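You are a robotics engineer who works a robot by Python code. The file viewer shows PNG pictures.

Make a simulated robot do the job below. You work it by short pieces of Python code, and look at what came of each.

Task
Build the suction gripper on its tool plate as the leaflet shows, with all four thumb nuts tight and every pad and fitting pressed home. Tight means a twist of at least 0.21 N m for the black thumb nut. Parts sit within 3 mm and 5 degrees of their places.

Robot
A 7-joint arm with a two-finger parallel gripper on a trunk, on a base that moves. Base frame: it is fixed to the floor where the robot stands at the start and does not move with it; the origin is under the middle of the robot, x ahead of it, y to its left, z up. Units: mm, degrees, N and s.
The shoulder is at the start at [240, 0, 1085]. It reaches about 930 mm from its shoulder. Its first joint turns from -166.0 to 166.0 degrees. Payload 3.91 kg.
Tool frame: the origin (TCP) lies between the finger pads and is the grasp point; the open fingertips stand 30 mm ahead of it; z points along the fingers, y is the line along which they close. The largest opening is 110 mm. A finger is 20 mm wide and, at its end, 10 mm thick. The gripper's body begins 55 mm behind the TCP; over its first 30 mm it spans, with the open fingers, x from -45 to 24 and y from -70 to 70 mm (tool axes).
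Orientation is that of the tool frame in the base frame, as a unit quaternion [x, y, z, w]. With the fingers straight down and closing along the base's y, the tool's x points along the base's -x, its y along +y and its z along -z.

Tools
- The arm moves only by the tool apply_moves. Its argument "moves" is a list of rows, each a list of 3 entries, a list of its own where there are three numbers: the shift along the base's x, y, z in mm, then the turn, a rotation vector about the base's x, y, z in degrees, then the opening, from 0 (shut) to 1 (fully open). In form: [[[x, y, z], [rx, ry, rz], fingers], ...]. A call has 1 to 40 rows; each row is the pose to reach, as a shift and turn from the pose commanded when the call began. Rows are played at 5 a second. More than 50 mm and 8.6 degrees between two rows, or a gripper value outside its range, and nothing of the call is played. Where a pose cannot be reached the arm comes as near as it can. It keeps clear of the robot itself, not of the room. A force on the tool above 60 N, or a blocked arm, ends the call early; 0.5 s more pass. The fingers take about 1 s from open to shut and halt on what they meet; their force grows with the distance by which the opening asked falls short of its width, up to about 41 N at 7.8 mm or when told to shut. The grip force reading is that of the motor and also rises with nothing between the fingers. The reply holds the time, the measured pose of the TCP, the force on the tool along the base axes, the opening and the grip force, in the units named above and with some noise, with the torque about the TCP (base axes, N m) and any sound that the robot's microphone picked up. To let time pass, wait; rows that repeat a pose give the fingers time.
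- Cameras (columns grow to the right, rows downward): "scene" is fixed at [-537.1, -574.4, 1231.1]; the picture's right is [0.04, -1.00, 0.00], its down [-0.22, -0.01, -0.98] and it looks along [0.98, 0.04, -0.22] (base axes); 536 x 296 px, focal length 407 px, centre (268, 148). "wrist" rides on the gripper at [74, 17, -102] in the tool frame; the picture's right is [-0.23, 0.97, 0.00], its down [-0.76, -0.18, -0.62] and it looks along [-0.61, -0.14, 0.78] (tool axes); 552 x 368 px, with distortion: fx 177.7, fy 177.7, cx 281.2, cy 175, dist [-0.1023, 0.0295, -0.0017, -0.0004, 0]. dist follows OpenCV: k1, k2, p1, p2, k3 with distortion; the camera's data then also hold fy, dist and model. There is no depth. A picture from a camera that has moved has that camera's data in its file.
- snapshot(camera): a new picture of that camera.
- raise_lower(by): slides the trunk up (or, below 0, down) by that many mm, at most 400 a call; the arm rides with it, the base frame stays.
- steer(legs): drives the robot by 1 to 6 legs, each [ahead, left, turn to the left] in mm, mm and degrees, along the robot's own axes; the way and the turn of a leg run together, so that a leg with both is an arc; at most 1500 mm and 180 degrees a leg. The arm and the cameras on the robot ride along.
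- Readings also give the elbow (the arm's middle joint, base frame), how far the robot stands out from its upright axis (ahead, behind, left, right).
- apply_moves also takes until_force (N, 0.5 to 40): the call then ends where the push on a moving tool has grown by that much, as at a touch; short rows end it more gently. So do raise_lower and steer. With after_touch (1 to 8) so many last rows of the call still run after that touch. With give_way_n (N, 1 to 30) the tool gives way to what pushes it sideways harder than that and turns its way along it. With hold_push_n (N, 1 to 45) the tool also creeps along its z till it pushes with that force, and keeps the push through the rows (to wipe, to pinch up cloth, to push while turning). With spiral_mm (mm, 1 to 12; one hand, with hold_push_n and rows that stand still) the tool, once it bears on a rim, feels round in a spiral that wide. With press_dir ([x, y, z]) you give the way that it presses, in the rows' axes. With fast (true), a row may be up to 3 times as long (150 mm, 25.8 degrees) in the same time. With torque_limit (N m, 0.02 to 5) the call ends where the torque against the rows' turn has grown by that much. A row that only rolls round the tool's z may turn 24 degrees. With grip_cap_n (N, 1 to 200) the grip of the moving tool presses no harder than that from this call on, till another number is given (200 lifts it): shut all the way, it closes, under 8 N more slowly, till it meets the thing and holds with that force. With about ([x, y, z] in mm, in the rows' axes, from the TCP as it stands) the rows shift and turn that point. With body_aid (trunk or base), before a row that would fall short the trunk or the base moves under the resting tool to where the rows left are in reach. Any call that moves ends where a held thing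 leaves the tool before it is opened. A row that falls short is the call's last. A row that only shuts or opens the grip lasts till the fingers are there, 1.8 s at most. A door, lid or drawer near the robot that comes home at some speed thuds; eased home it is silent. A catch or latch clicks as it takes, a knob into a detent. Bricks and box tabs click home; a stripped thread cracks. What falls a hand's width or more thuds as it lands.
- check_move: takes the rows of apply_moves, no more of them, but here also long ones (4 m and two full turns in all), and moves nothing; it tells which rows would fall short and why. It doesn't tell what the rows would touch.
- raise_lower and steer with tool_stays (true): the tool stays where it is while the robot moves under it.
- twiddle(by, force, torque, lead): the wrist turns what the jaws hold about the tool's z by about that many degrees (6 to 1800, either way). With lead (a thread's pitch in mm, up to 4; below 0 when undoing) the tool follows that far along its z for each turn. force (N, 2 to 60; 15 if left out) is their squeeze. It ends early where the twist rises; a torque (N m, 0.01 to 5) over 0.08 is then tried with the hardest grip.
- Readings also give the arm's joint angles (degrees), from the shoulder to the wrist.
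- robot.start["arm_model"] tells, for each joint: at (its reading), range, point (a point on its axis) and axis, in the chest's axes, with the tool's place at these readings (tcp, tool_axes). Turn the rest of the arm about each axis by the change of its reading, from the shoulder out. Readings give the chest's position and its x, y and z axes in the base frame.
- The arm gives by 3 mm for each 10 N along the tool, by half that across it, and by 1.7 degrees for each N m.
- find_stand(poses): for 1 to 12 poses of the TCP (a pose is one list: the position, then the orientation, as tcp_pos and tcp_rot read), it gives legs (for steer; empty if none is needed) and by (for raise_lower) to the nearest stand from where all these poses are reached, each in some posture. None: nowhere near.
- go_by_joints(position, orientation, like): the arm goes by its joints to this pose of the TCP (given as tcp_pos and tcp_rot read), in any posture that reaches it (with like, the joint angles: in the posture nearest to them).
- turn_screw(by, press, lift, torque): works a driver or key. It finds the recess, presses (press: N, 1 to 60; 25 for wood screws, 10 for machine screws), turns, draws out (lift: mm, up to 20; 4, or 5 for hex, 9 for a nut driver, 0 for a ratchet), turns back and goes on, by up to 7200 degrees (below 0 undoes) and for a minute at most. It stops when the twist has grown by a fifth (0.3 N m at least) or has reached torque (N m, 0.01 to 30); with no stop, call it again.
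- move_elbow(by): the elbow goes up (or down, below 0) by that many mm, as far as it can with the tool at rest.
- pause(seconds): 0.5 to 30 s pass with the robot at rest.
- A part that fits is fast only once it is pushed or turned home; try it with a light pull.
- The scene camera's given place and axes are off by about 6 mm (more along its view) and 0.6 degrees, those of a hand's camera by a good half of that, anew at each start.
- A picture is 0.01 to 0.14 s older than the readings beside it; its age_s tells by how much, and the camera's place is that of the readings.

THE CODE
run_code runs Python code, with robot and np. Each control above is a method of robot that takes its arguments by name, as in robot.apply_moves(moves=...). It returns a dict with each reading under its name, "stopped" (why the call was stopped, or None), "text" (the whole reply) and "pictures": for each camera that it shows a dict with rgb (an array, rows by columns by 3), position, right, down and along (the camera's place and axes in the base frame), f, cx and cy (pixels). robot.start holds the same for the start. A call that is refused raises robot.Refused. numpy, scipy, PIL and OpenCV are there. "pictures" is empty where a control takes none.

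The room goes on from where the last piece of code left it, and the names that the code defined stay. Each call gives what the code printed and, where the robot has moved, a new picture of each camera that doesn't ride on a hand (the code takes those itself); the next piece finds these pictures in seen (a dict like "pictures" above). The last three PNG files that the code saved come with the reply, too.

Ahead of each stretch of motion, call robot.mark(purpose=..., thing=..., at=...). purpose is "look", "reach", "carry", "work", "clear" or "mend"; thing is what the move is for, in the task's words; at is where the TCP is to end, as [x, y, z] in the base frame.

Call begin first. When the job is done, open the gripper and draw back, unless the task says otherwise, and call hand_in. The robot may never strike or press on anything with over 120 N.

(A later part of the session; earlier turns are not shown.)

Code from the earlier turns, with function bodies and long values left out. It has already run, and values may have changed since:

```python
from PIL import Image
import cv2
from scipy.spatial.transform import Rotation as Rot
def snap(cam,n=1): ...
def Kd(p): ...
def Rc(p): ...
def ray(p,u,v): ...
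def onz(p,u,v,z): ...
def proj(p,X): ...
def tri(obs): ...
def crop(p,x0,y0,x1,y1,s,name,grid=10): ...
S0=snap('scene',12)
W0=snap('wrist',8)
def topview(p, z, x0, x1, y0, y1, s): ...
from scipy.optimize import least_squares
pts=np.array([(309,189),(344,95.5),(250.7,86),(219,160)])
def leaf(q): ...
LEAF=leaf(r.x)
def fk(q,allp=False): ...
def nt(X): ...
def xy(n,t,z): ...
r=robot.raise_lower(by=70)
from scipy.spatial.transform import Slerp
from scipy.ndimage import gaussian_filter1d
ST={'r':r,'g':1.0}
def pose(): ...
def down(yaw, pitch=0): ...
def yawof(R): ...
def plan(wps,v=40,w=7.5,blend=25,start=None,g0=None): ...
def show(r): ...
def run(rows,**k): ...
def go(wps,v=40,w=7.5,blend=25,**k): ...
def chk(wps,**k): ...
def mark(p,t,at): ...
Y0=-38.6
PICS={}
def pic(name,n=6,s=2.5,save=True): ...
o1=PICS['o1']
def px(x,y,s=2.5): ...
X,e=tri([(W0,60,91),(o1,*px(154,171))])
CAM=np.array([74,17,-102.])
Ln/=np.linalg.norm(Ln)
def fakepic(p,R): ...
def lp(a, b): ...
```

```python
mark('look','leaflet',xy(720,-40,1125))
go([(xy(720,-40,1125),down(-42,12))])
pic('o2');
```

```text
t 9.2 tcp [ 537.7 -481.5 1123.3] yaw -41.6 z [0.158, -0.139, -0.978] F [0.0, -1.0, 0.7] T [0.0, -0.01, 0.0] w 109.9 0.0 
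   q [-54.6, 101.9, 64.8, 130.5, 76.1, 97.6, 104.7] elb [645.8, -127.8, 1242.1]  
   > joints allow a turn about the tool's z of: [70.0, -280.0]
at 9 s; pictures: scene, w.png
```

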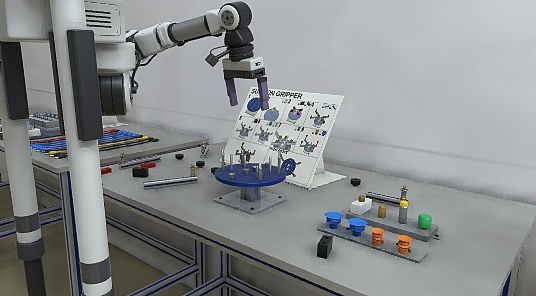

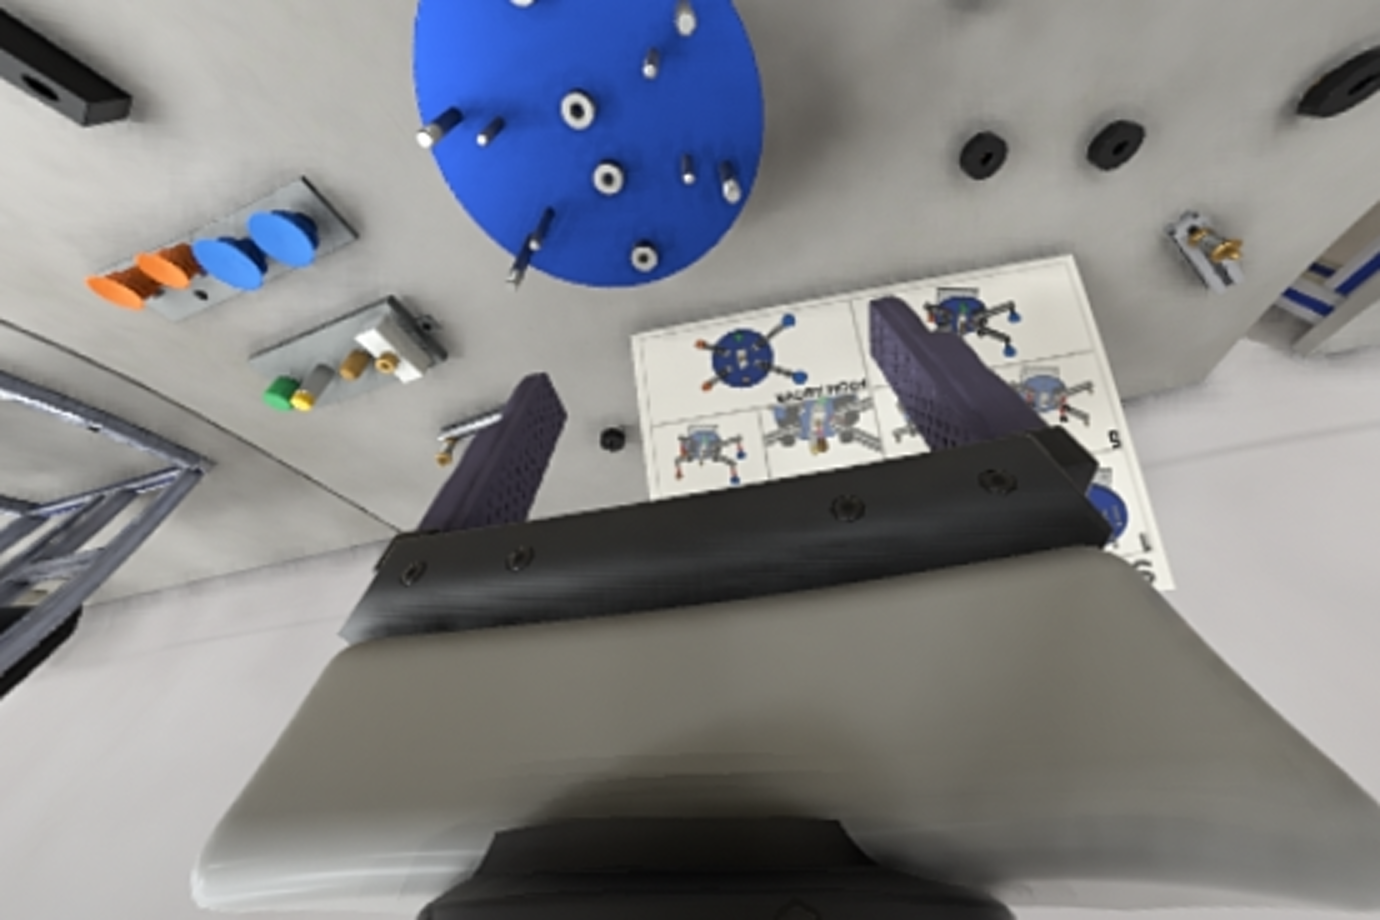

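```python
o2=PICS['o2']
obs=[(o1,3,px(1254,349)),(o1,0,px(868,398)),(o2,3,px(1072,255)),(o2,0,px(632,336)),(o2,2,px(1174,589))]
for k in (0,3): X,e=tri([(p,*uv) for p,i,uv in obs if i==k]); print(nt(X),e)
def leaf(q):
    x,y,a,tilt,w,h,z=q
    t=np.array([-np.sin(a),np.cos(a),0]); n=np.array([np.cos(a),np.sin(a),0]); up=n*np.sin(tilt)+np.array([0,0,np.cos(tilt)])
    o=np.array([x,y,z]); return np.array([o,o+up*h,o+up*h+t*w,o+t*w])
def res(q):
    L=leaf(q[:7]); e=[(proj(S0,L)-pts+q[7:9]).ravel()]
    for p,i,uv in obs[:4]: e.append(proj(p,L[i])[0]-uv)
    return np.concatenate(e)
f=least_squares(res,[588,-647,-.7,.5,400,300,850,0,0]); print(f.x,np.degrees(f.x[2:4]),f.fun); LEAF=leaf(f.x[:7]); print(nt(LEAF)); LW,LH=f.x[4:6]; LY=np.degrees(f.x[2])
print(proj(o2,LEAF)*2.5)
Ln=np.cross(LEAF[1]-LEAF[0],LEAF[3]-LEAF[0]);Ln/=np.linalg.norm(Ln)
def lp(a,b): return LEAF[3]+(LEAF[0]-LEAF[3])*a+(LEAF[1]-LEAF[0])*b
for cam,pitch in [(lp(.5,.62)+Ln*190,60),(lp(.5,.45)+Ln*180,50),(lp(.5,.33)+Ln*180,48)]:
    R=down(LY,pitch); p=cam-R.apply(CAM); q=fakepic(p,R)
    print(nt(p),nt(cam),'tipdist',(p+R.apply([-10,0,30])-LEAF[0])@Ln)
    for b in (0.03,.35,.62,.9): print(b,proj(q,[lp(a,b) for a in (0,.25,.5,.75,1)]).round().tolist())
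    chk([(p,R)])
```

```text
[ 873.28 -145.44  845.82] [array([-0. , -0.1]), array([0., 0.])]
[896.29 267.47 858.29] [array([ 0., -0.]), array([-0.,  0.])]
[ 588.71 -655.34   -0.75    0.55  422.14  301.74  850.64   -2.59   -4.18] [-43.24  31.3 ] [ 0.19 -1.13  0.43 -0.64 -0.43  0.82 -0.19  0.95 -0.93 -0.03  0.73 -0.22  0.81  0.14 -0.56 -0.16]
[[ 868.94 -144.87  850.64]
 [1025.2  -157.56 1108.46]
 [1059.35  263.19 1108.46]
 [ 903.1   275.88  850.64]]
[[ 629.84  334.84]
 [ 670.7   655.65]
 [1167.51  589.91]
 [1073.27  254.59]]
[ 944.63   43.69 1122.28] [ 821.09   70.78 1109.2 ] tipdist 59.94224488683267
0.03 [[7082901063.0, -12659973797.0], [729397.0, -3287783.0], [-19780.0, -120361.0], [-14224.0, -23328.0], [-12830.0, -11257.0]]
0.35 [[5633.0, -6178.0], [628.0, -671.0], [241.0, -181.0], [80.0, -93.0], [-96.0, -67.0]]
0.62 [[667.0, -127.0], [407.0, 0.0], [279.0, 35.0], [173.0, 69.0], [89.0, 98.0]]
0.9 [[497.0, 82.0], [392.0, 104.0], [297.0, 124.0], [211.0, 143.0], [143.0, 160.0]]
9 every row is in reach
[ 926.95   45.12 1051.3 ] [ 803.04   72.24 1060.17] tipdist 36.81473503835422
0.03 [[6518.0, -7854.0], [684.0, -918.0], [231.0, -248.0], [61.0, -136.0], [-127.0, -110.0]]
0.35 [[704.0, -143.0], [412.0, 1.0], [280.0, 37.0], [170.0, 72.0], [84.0, 101.0]]
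0.62 [[526.0, 82.0], [403.0, 109.0], [298.0, 130.0], [205.0, 151.0], [131.0, 168.0]]
0.9 [[486.0, 164.0], [396.0, 180.0], [310.0, 195.0], [232.0, 208.0], [167.0, 218.0]]
8 every row is in reach
[ 907.82   46.68 1015.98] [ 784.29   73.76 1029.23] tipdist 34.70080549274324
0.03 [[1444.0, -1040.0], [445.0, -159.0], [263.0, -51.0], [138.0, -2.0], [27.0, 30.0]]
0.35 [[572.0, 15.0], [407.0, 64.0], [290.0, 90.0], [189.0, 116.0], [111.0, 139.0]]
0.62 [[506.0, 129.0], [401.0, 149.0], [305.0, 167.0], [218.0, 184.0], [149.0, 197.0]]
0.9 [[479.0, 195.0], [395.0, 210.0], [315.0, 223.0], [241.0, 233.0], [179.0, 240.0]]
8 every row is in reach
at 9 s; pictures: scene
```

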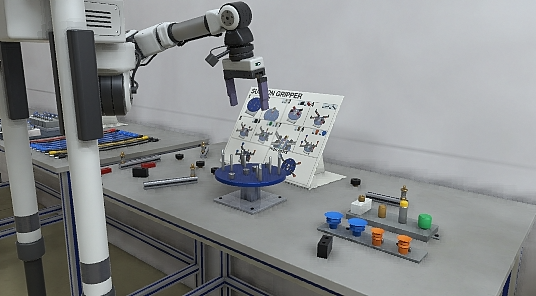

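```python
def lpose(a,b,d,pitch):
    R=down(LY,pitch)*Rot.from_euler('z',-13,degrees=True); cam=lp(a,b)+Ln*d; p=cam-R.apply(CAM); q=fakepic(p,R)
    print(nt(p),nt(cam),'tipdist',[((p+R.apply([-10,y,30])-LEAF[0])@Ln).round() for y in(-65,65)], q['right'])
    for b in (0.03,.35,.62,.9): print(b,proj(q,[lp(a,b) for a in (0,.25,.5,.75,1)]).round().tolist())
    return p,R
def rect(p,a0,a1,b0,b1,s,name):
    A,B=np.meshgrid(np.arange(a0,a1,1/s/LW),np.arange(b1,b0,-1/s/LH))
    P=LEAF[3]+A[...,None]*(LEAF[0]-LEAF[3])+B[...,None]*(LEAF[1]-LEAF[0])
    uv=fproj(p,P.reshape(-1,3)).reshape(A.shape+(2,)).astype('f4')
    im=cv2.remap(p['rgb'],uv[...,0],uv[...,1],cv2.INTER_LANCZOS4); Image.fromarray(im).save(name); return im
def fproj(p,P):
    c=(np.atleast_2d(P)-p['position'])@Rc(p).T
    K,d=Kd(p); x=c[:,0]/c[:,2]; y=c[:,1]/c[:,2]; r2=x*x+y*y
    f=1+d[0]*r2+d[1]*r2*r2+d[4]*r2**3
    u=K[0,0]*(x*f+2*d[2]*x*y+d[3]*(r2+2*x*x))+K[0,2]; v=K[1,1]*(y*f+d[2]*(r2+2*y*y)+2*d[3]*x*y)+K[1,2]
    u[c[:,2]<=0]=-999
    return np.clip(np.stack([u,v],1),-9999,9999)
p,R=lpose(.5,.60,185,60)
c=chk([(p,R)])
if 'every row' in c['text']:
    mark('look','leaflet',p); go([(p,R)]); q=pic('l1',12); rect(q,-.02,1.02,.35,1.02,3.6,'a.png')
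```

```text
[ 948.11   60.55 1116.2 ] [ 822.22   70.68 1101.44] tipdist [np.float64(55.0), np.float64(55.0)] [0.69 0.73 0.  ]
0.03 [[426892.0, -509435.0], [98085.0, -234483.0], [-534.0, -165410.0], [-97357.0, -227932.0], [-409647.0, -480624.0]]
0.35 [[1230.0, -625.0], [522.0, -232.0], [279.0, -167.0], [36.0, -229.0], [-667.0, -610.0]]
0.62 [[524.0, 43.0], [400.0, 46.0], [280.0, 43.0], [161.0, 47.0], [37.0, 45.0]]
0.9 [[454.0, 134.0], [372.0, 133.0], [281.0, 132.0], [190.0, 134.0], [108.0, 136.0]]
9 every row is in reach
t 11.5 tcp [ 778.  -543.3 1114.8] yaw -19.4 z [0.629, -0.594, -0.501] F [0.4, 0.6, 0.0] T [0.0, 0.0, -0.01] w 109.9 0.0 
   q [-64.5, 85.5, 78.0, 120.9, 135.4, 64.8, 110.8] elb [640.1, -70.3, 1137.1]  
   > joints allow a turn about the tool's z of: [90.0, -330.0]
at 11 s; pictures: scene, w.png, a.png
```

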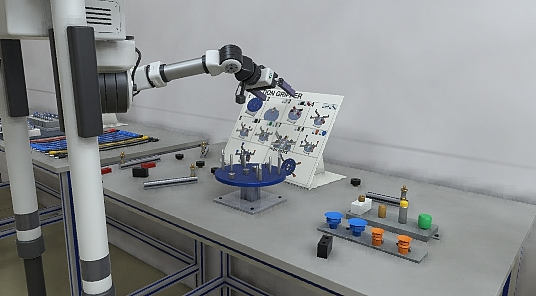

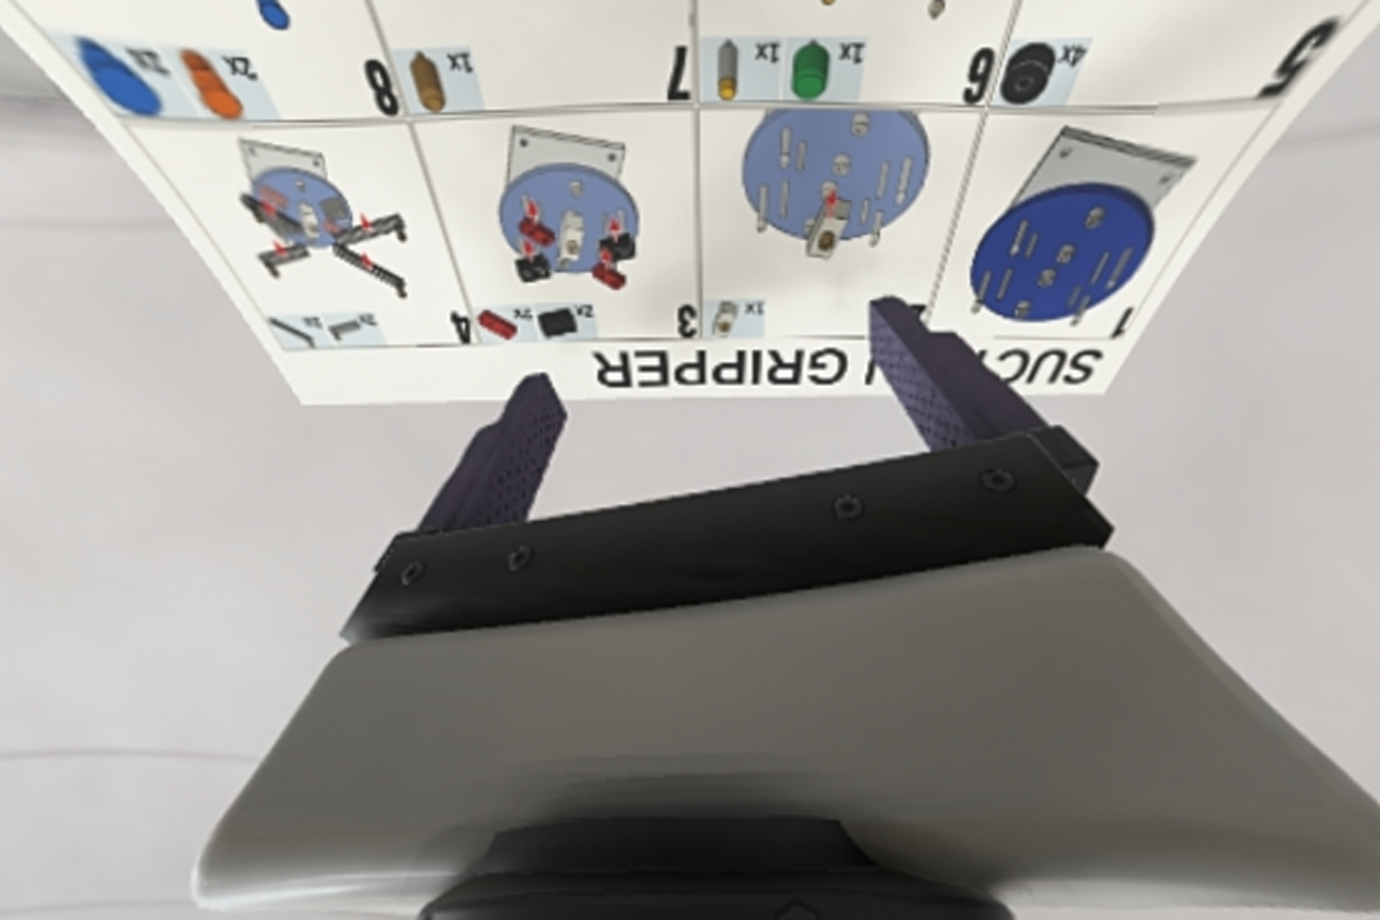

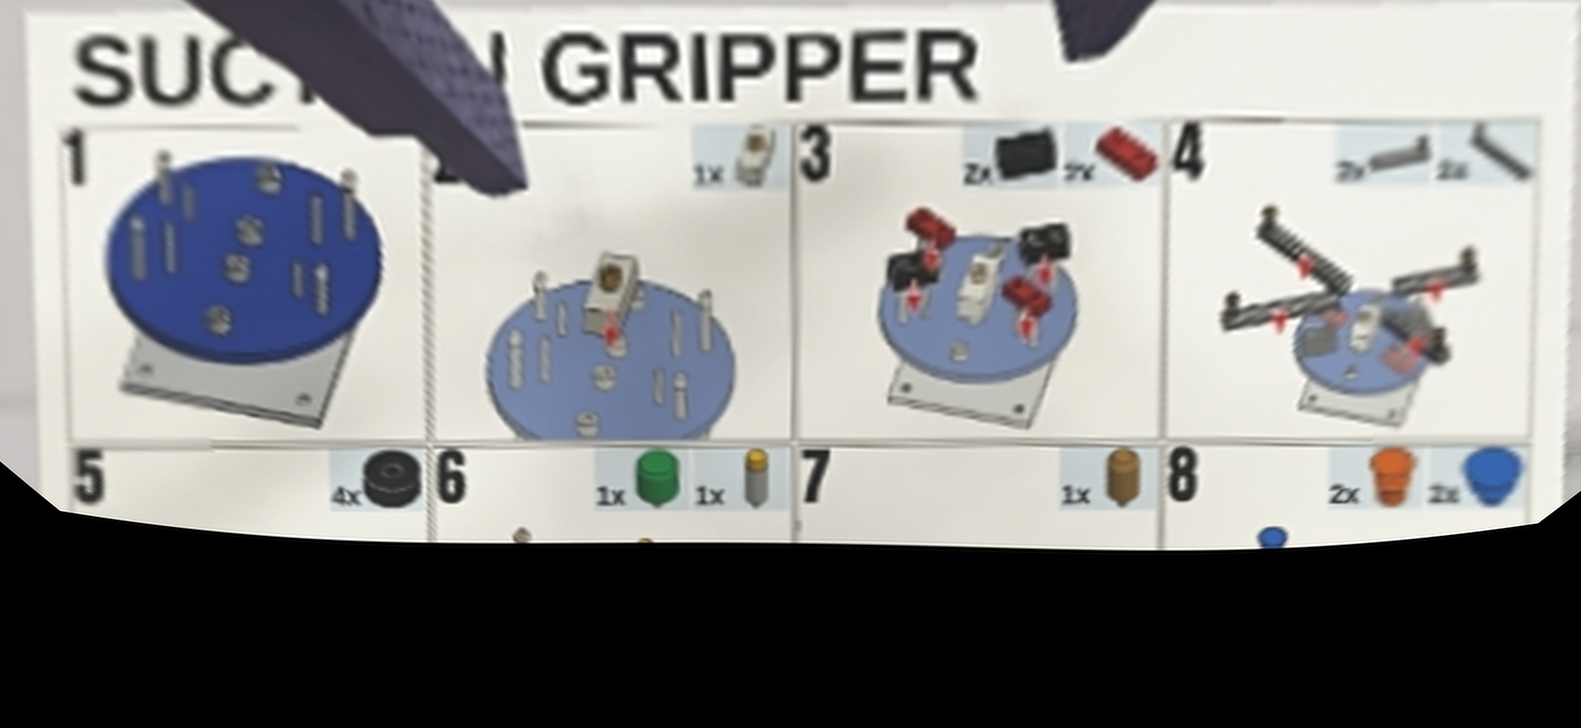

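```python
rect(PICS['l1'],.25,1.0,.62,.92,5,'b.png')
p,R=lpose(.5,.30,185,50)
c=chk([(p,R)])
if 'every row' in c['text']:
    mark('look','leaflet',p); go([(p,R)]); q=pic('l2',12); rect(q,-.02,1.02,.0,.66,3.6,'a.png')
```

```text
[ 901.88   64.3  1016.7 ] [ 775.34   74.49 1024.1 ] tipdist [np.float64(39.0), np.float64(44.0)] [0.69 0.73 0.  ]
0.03 [[666.0, -124.0], [428.0, -53.0], [280.0, -47.0], [132.0, -52.0], [-106.0, -120.0]]
0.35 [[485.0, 98.0], [387.0, 95.0], [281.0, 93.0], [174.0, 96.0], [76.0, 99.0]]
0.62 [[448.0, 168.0], [369.0, 168.0], [281.0, 169.0], [193.0, 169.0], [114.0, 169.0]]
0.9 [[422.0, 218.0], [355.0, 220.0], [281.0, 221.0], [208.0, 221.0], [141.0, 219.0]]
5 every row is in reach
t 12.7 tcp [ 745.2 -511.8 1018. ] yaw -23.1 z [0.558, -0.527, -0.641] F [-0.4, 0.4, -0.3] T [-0.02, 0.03, -0.01] w 109.9 0.1 
   q [-68.9, 81.8, 86.4, 126.4, 135.2, 67.2, 109.4] elb [627.3, -43.8, 1105.0]  
   > joints allow a turn about the tool's z of: [100.0, -330.0]
at 13 s; pictures: scene, b.png, w.png, a.png
```

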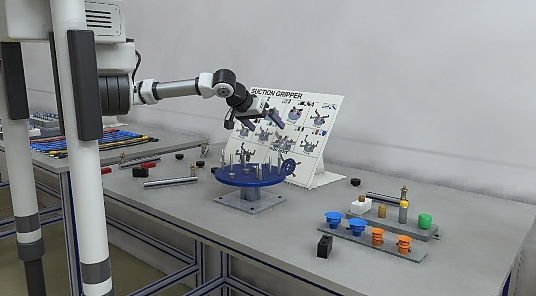

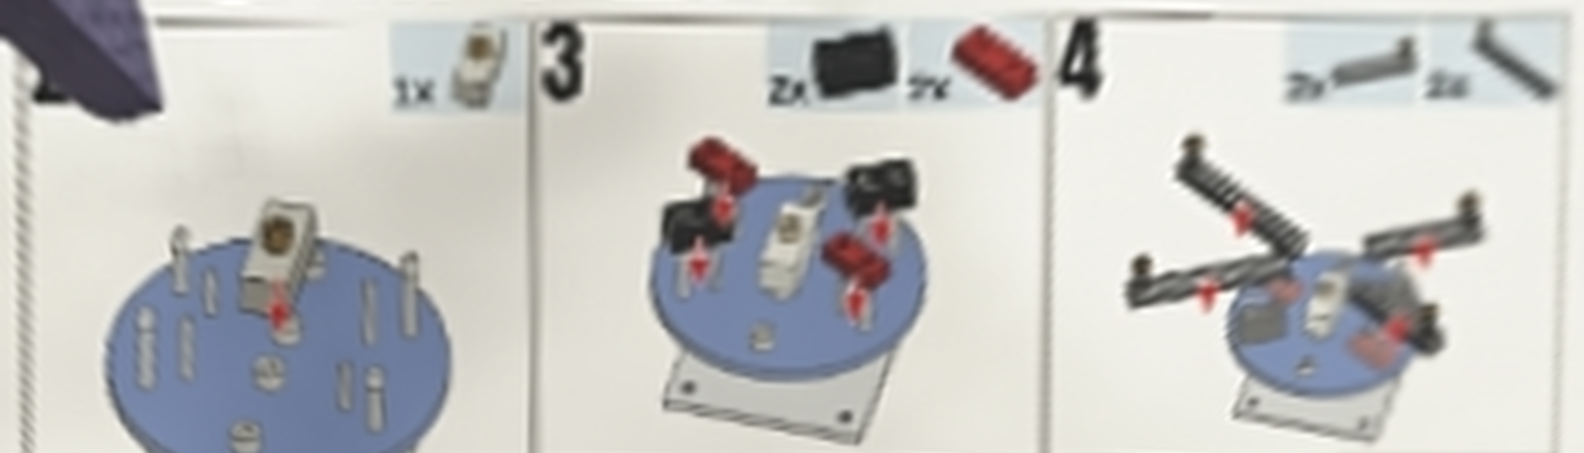

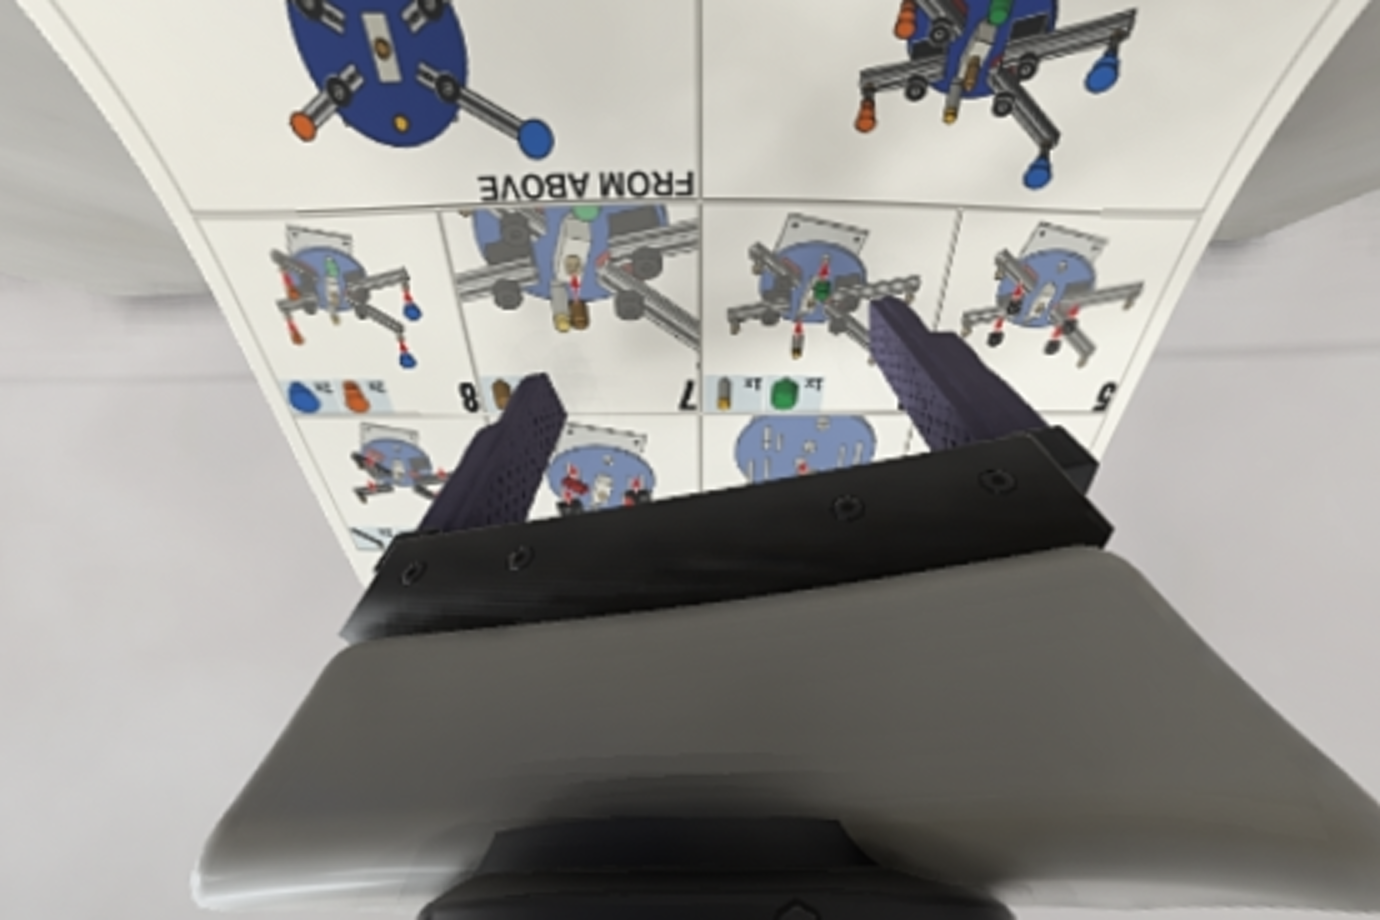

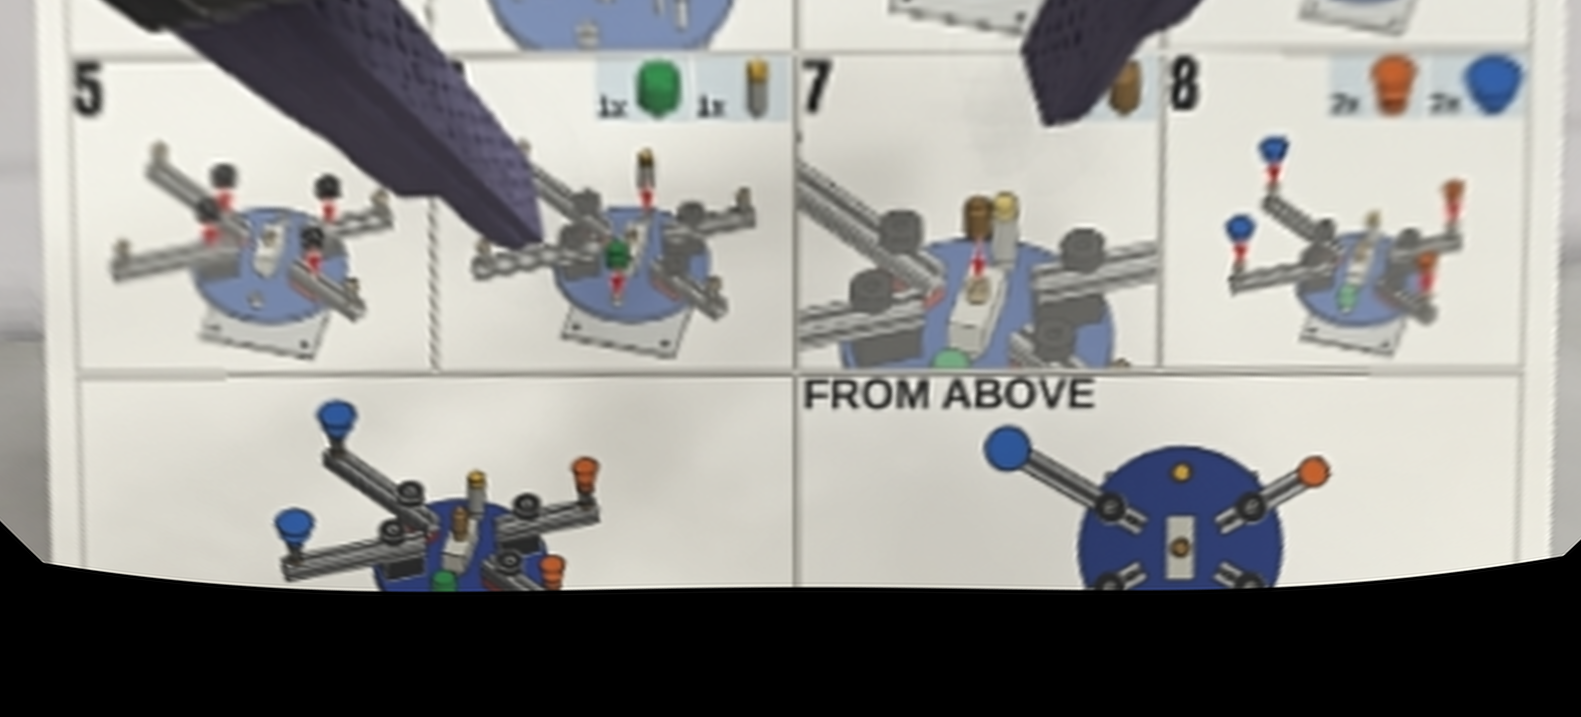

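```python
rect(PICS['l2'],.0,1.0,.33,.63,4,'b.png')
p,R=lpose(.6,.27,195,28)
c=chk([(p,R)])
if 'every row' in c['text']:
    mark('look','leaflet',p); go([(p,R)]); q=pic('l3',12); rect(q,.05,.95,.0,.36,4.2,'a.png')
```

```text
[873.28  24.27 967.14] [ 758.72   33.49 1021.56] tipdist [np.float64(30.0), np.float64(45.0)] [0.69 0.73 0.  ]
0.03 [[507.0, 86.0], [415.0, 86.0], [321.0, 83.0], [221.0, 83.0], [129.0, 88.0]]
0.35 [[490.0, 172.0], [409.0, 173.0], [319.0, 173.0], [224.0, 173.0], [137.0, 174.0]]
0.62 [[479.0, 235.0], [401.0, 238.0], [317.0, 241.0], [228.0, 241.0], [146.0, 239.0]]
0.9 [[469.0, 294.0], [393.0, 296.0], [314.0, 300.0], [233.0, 300.0], [155.0, 297.0]]
5 every row is in reach
t 14.2 tcp [ 697.6 -527.   966. ] yaw -28.6 z [0.343, -0.318, -0.884] F [-0.1, 0.6, 0.3] T [0.01, 0.01, 0.0] w 109.9 0.0 
   q [-59.3, 83.8, 88.3, 120.7, 117.8, 79.1, 109.8] elb [648.9, -102.6, 1124.2]  
   > joints allow a turn about the tool's z of: [70.0, -310.0]
at 14 s; pictures: scene, b.png, w.png, a.png
```

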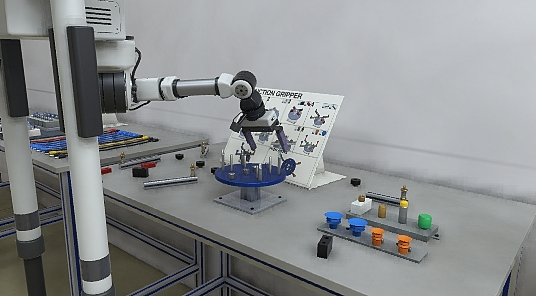

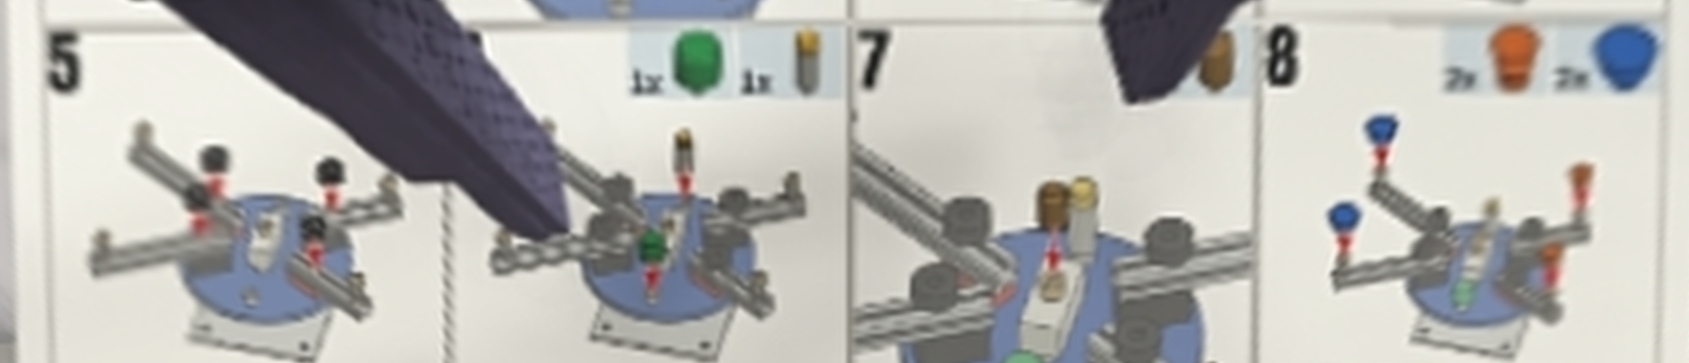

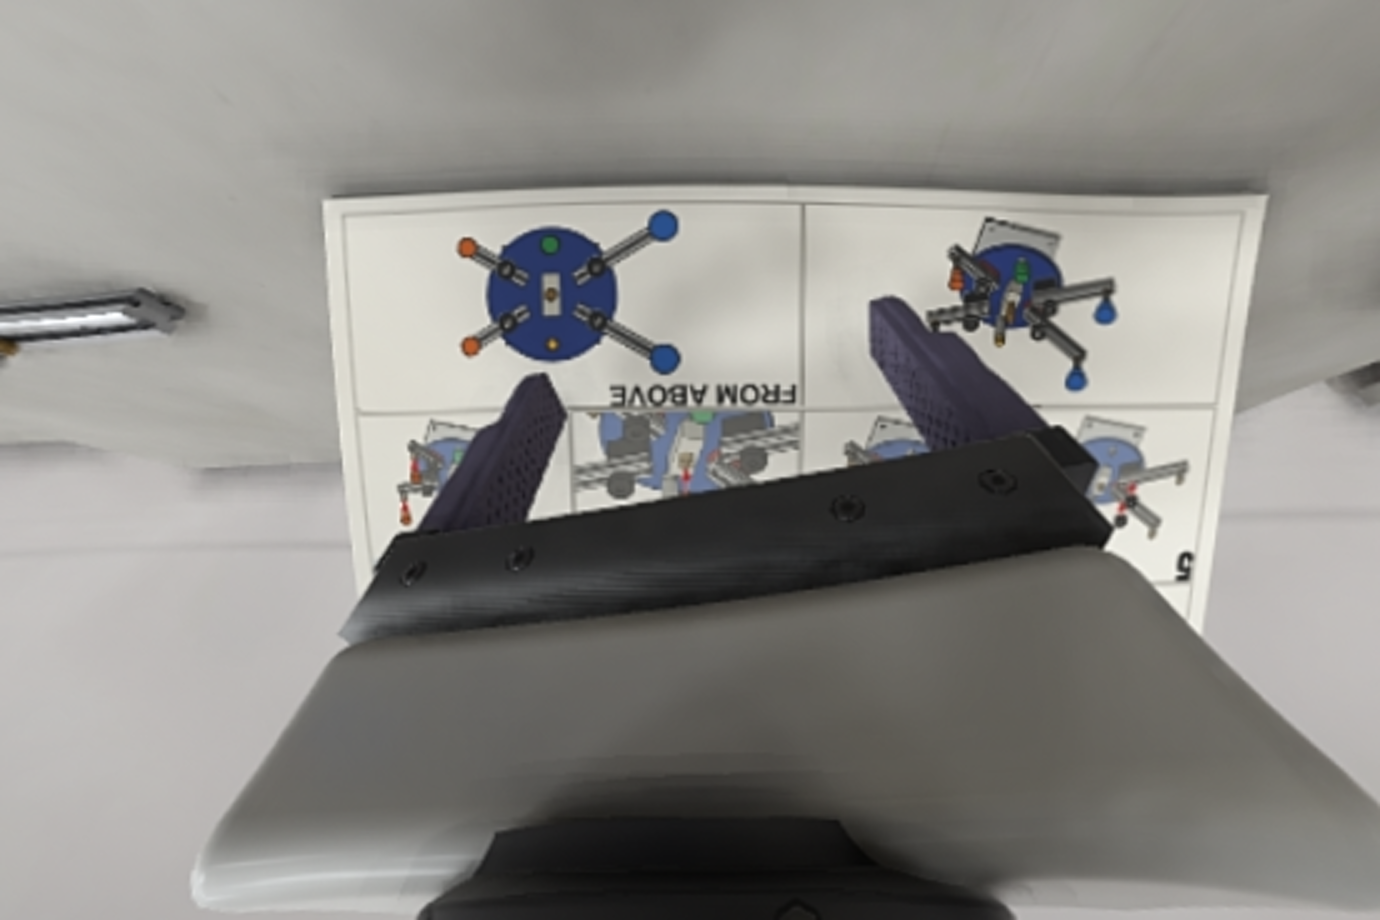

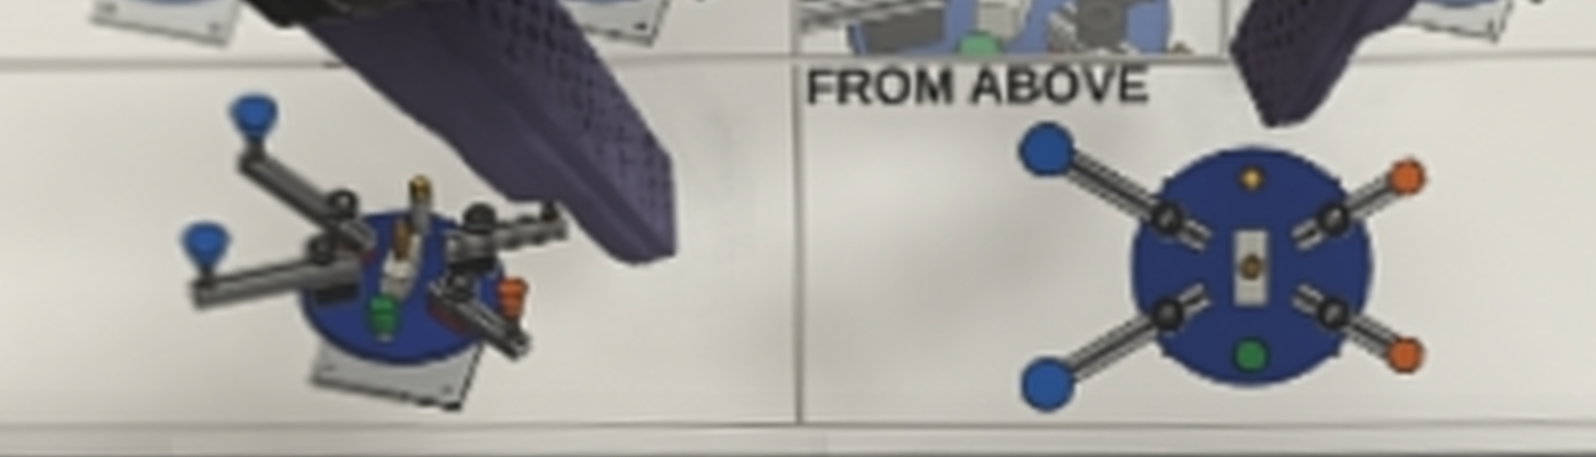

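```python
crop(o1,335,25,480,145,9,'a.png')
crop(o2,160,0,312,120,9,'b.png')
crop(o1,165,40,310,205,7,'c.png')
```

```text
at 14 s; pictures: a.png, b.png, c.png
```

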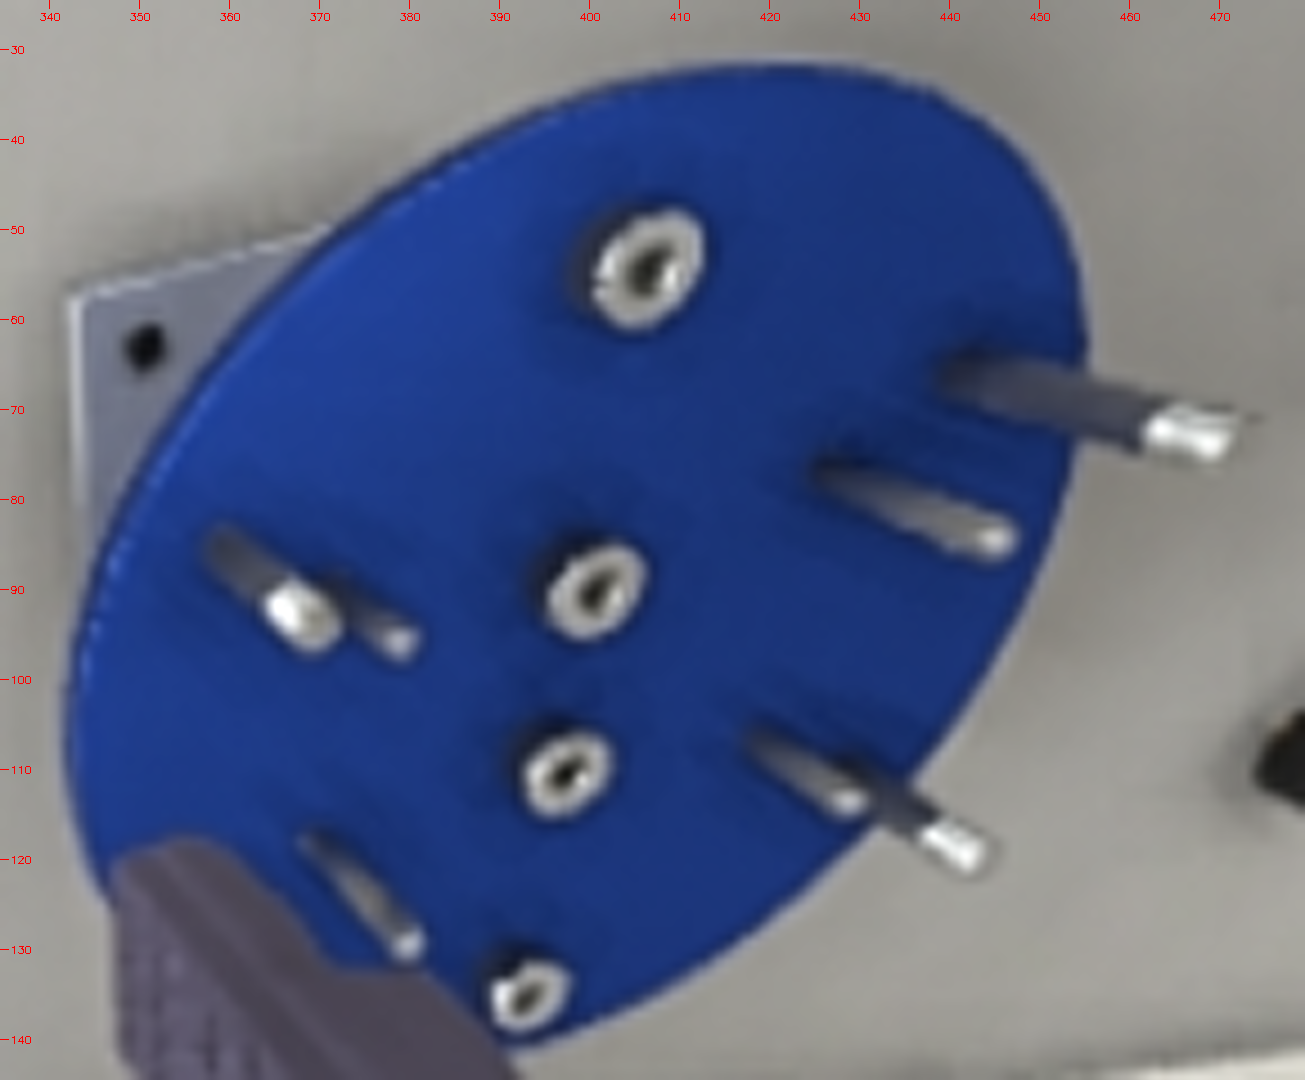

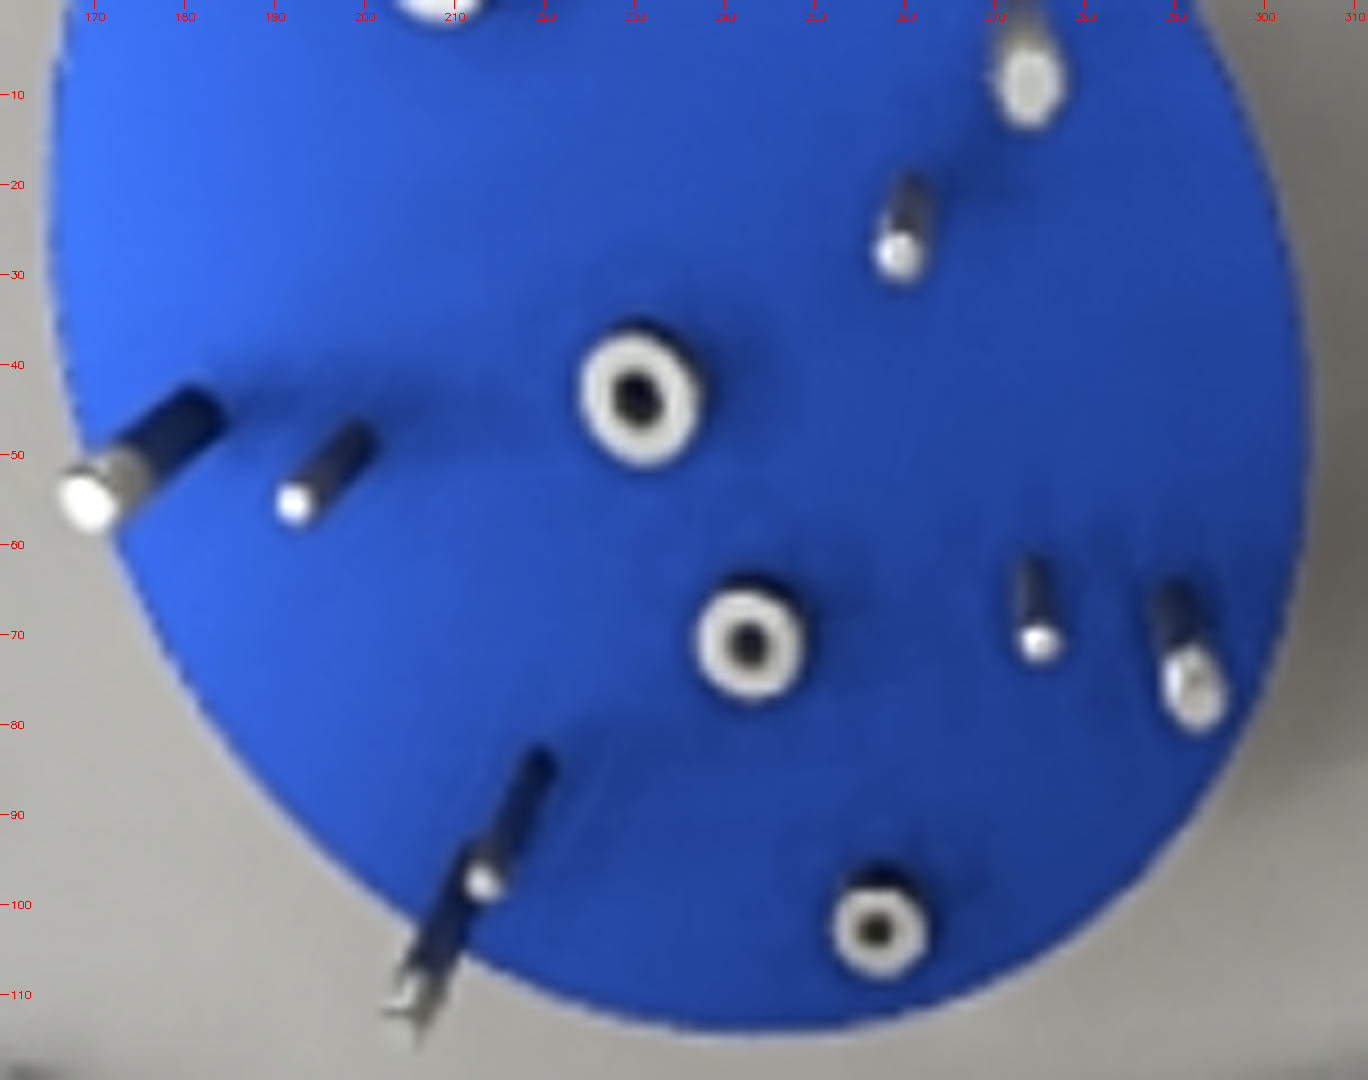

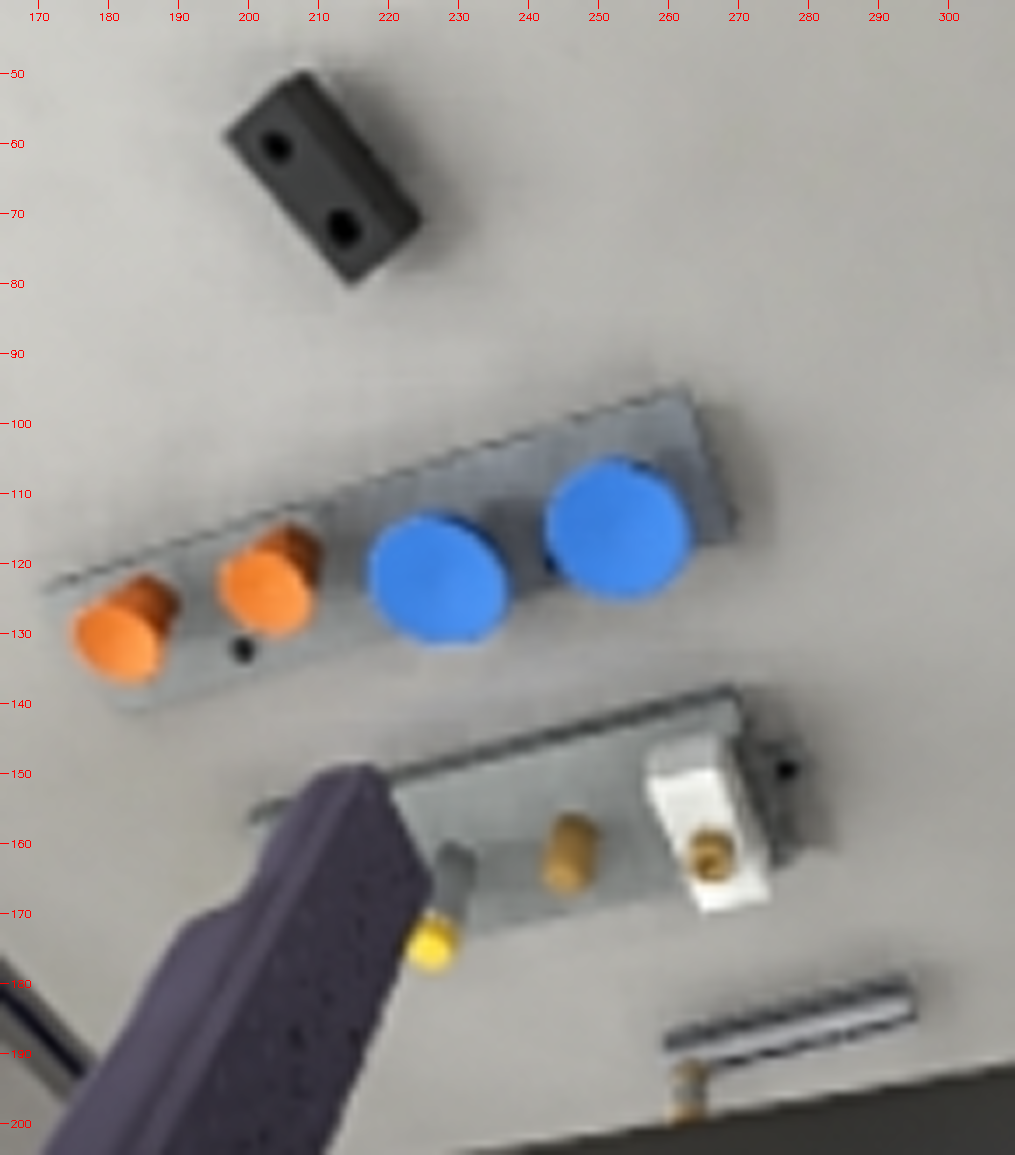

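```python
OBS={}
def add(pn,x0,y0,s,**f):
    for k,(X,Y) in f.items(): OBS.setdefault(k,{})[pn]=(x0+(X+.5)/s-.5,y0+(Y+.5)/s-.5)
W0['tcp']=np.array(robot.start['tcp_pos']);W0['R']=Rot.from_quat(robot.start['tcp_rot']);PICS['W0']=W0
add('o1',335,25,9,portN=(648,269),portC1=(596,591),portC2=(567,775),portF=(528,995),studNL=(1215,434),pinNL=(995,539),studFL=(967,853),pinFL=(848,799),studNR=(315,628),pinNR=(399,641),pinFR=(408,943),bscrew=(146,348))
add('o2',160,0,9,portC1=(638,399),portC2=(749,645),portF=(878,931),studNL=(1029,88),pinNL=(897,254),studFL=(1197,698),pinFL=(1038,643),studNR=(88,503),pinNR=(294,503),pinFR=(483,882),studFR=(405,1012))
add('o1',165,40,7,b2h1=(276,146),b2h2=(343,228),or2=(118,642),or1=(265,591),bl2=(438,580),bl1=(618,531),rscrew=(244,650),r2screw=(786,769),ejport=(710,858),yellow=(431,950),brass=(566,873))
add('W0',100,120,7,bscrew=(1068,542),rscrew=(319,395),or2=(227,381),or1=(356,416),bl2=(475,471),yellow=(335,633))
def T3(k,pics=None):
    P=pics or PICS
    return tri([(P[n],*uv) for n,uv in OBS[k].items()])
crop(o2,25,60,255,195,6,'a.png')
for k in OBS:
    if len(OBS[k])>1: X,e=T3(k); print(k,nt(X),e)
```

```text
portC1 [667.93 -85.   936.39] [array([-0.2,  0.4]), array([-0. , -0.6])]
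portC2 [703.75 -83.89 936.89] [array([-0.1,  0.3]), array([ 0. , -0.4])]
portF [755.26 -82.37 936.68] [array([-0.1,  0.4]), array([ 0. , -0.5])]
studNL [646.36 -20.46 978.02] [array([-0.9,  1.3]), array([ 0.1, -2. ])]
pinNL [658.08 -40.51 969.85] [array([-0.3,  0.6]), array([ 0. , -0.9])]
studFL [721.24 -18.33 964.51] [array([-0.2,  0.6]), array([ 0.1, -0.8])]
pinFL [710.1  -38.82 955.81] [array([-0.3,  0.7]), array([ 0. , -0.9])]
studNR [ 650.51 -150.63  968.19] [array([-0.2,  0.6]), array([-0.2, -0.8])]
pinNR [ 661.01 -130.55  956.18] [array([-0.2,  0.5]), array([-0.1, -0.7])]
pinFR [ 712.87 -128.53  970.13] [array([-0.1,  0.3]), array([-0. , -0.4])]
bscrew [ 632.14 -140.52  852.87] [array([ 0.5, -0. ]), array([-0.2, -0.2])]
or2 [ 670.89 -510.9   884.75] [array([-0.2,  0.1]), array([ 0.2, -0. ])]
or1 [ 668.08 -457.2   883.32] [array([-0.1,  0. ]), array([0.1, 0. ])]
bl2 [ 678.38 -404.63  883.45] [array([-0.2,  0.1]), array([0.1, 0. ])]
rscrew [ 696.64 -490.66  854.82] [array([ 0.2, -0.1]), array([-0.2,  0. ])]
yellow [ 797.6  -456.22  908.46] [array([ 0., -0.]), array([-0.1,  0. ])]
at 14 s; pictures: a.png
```

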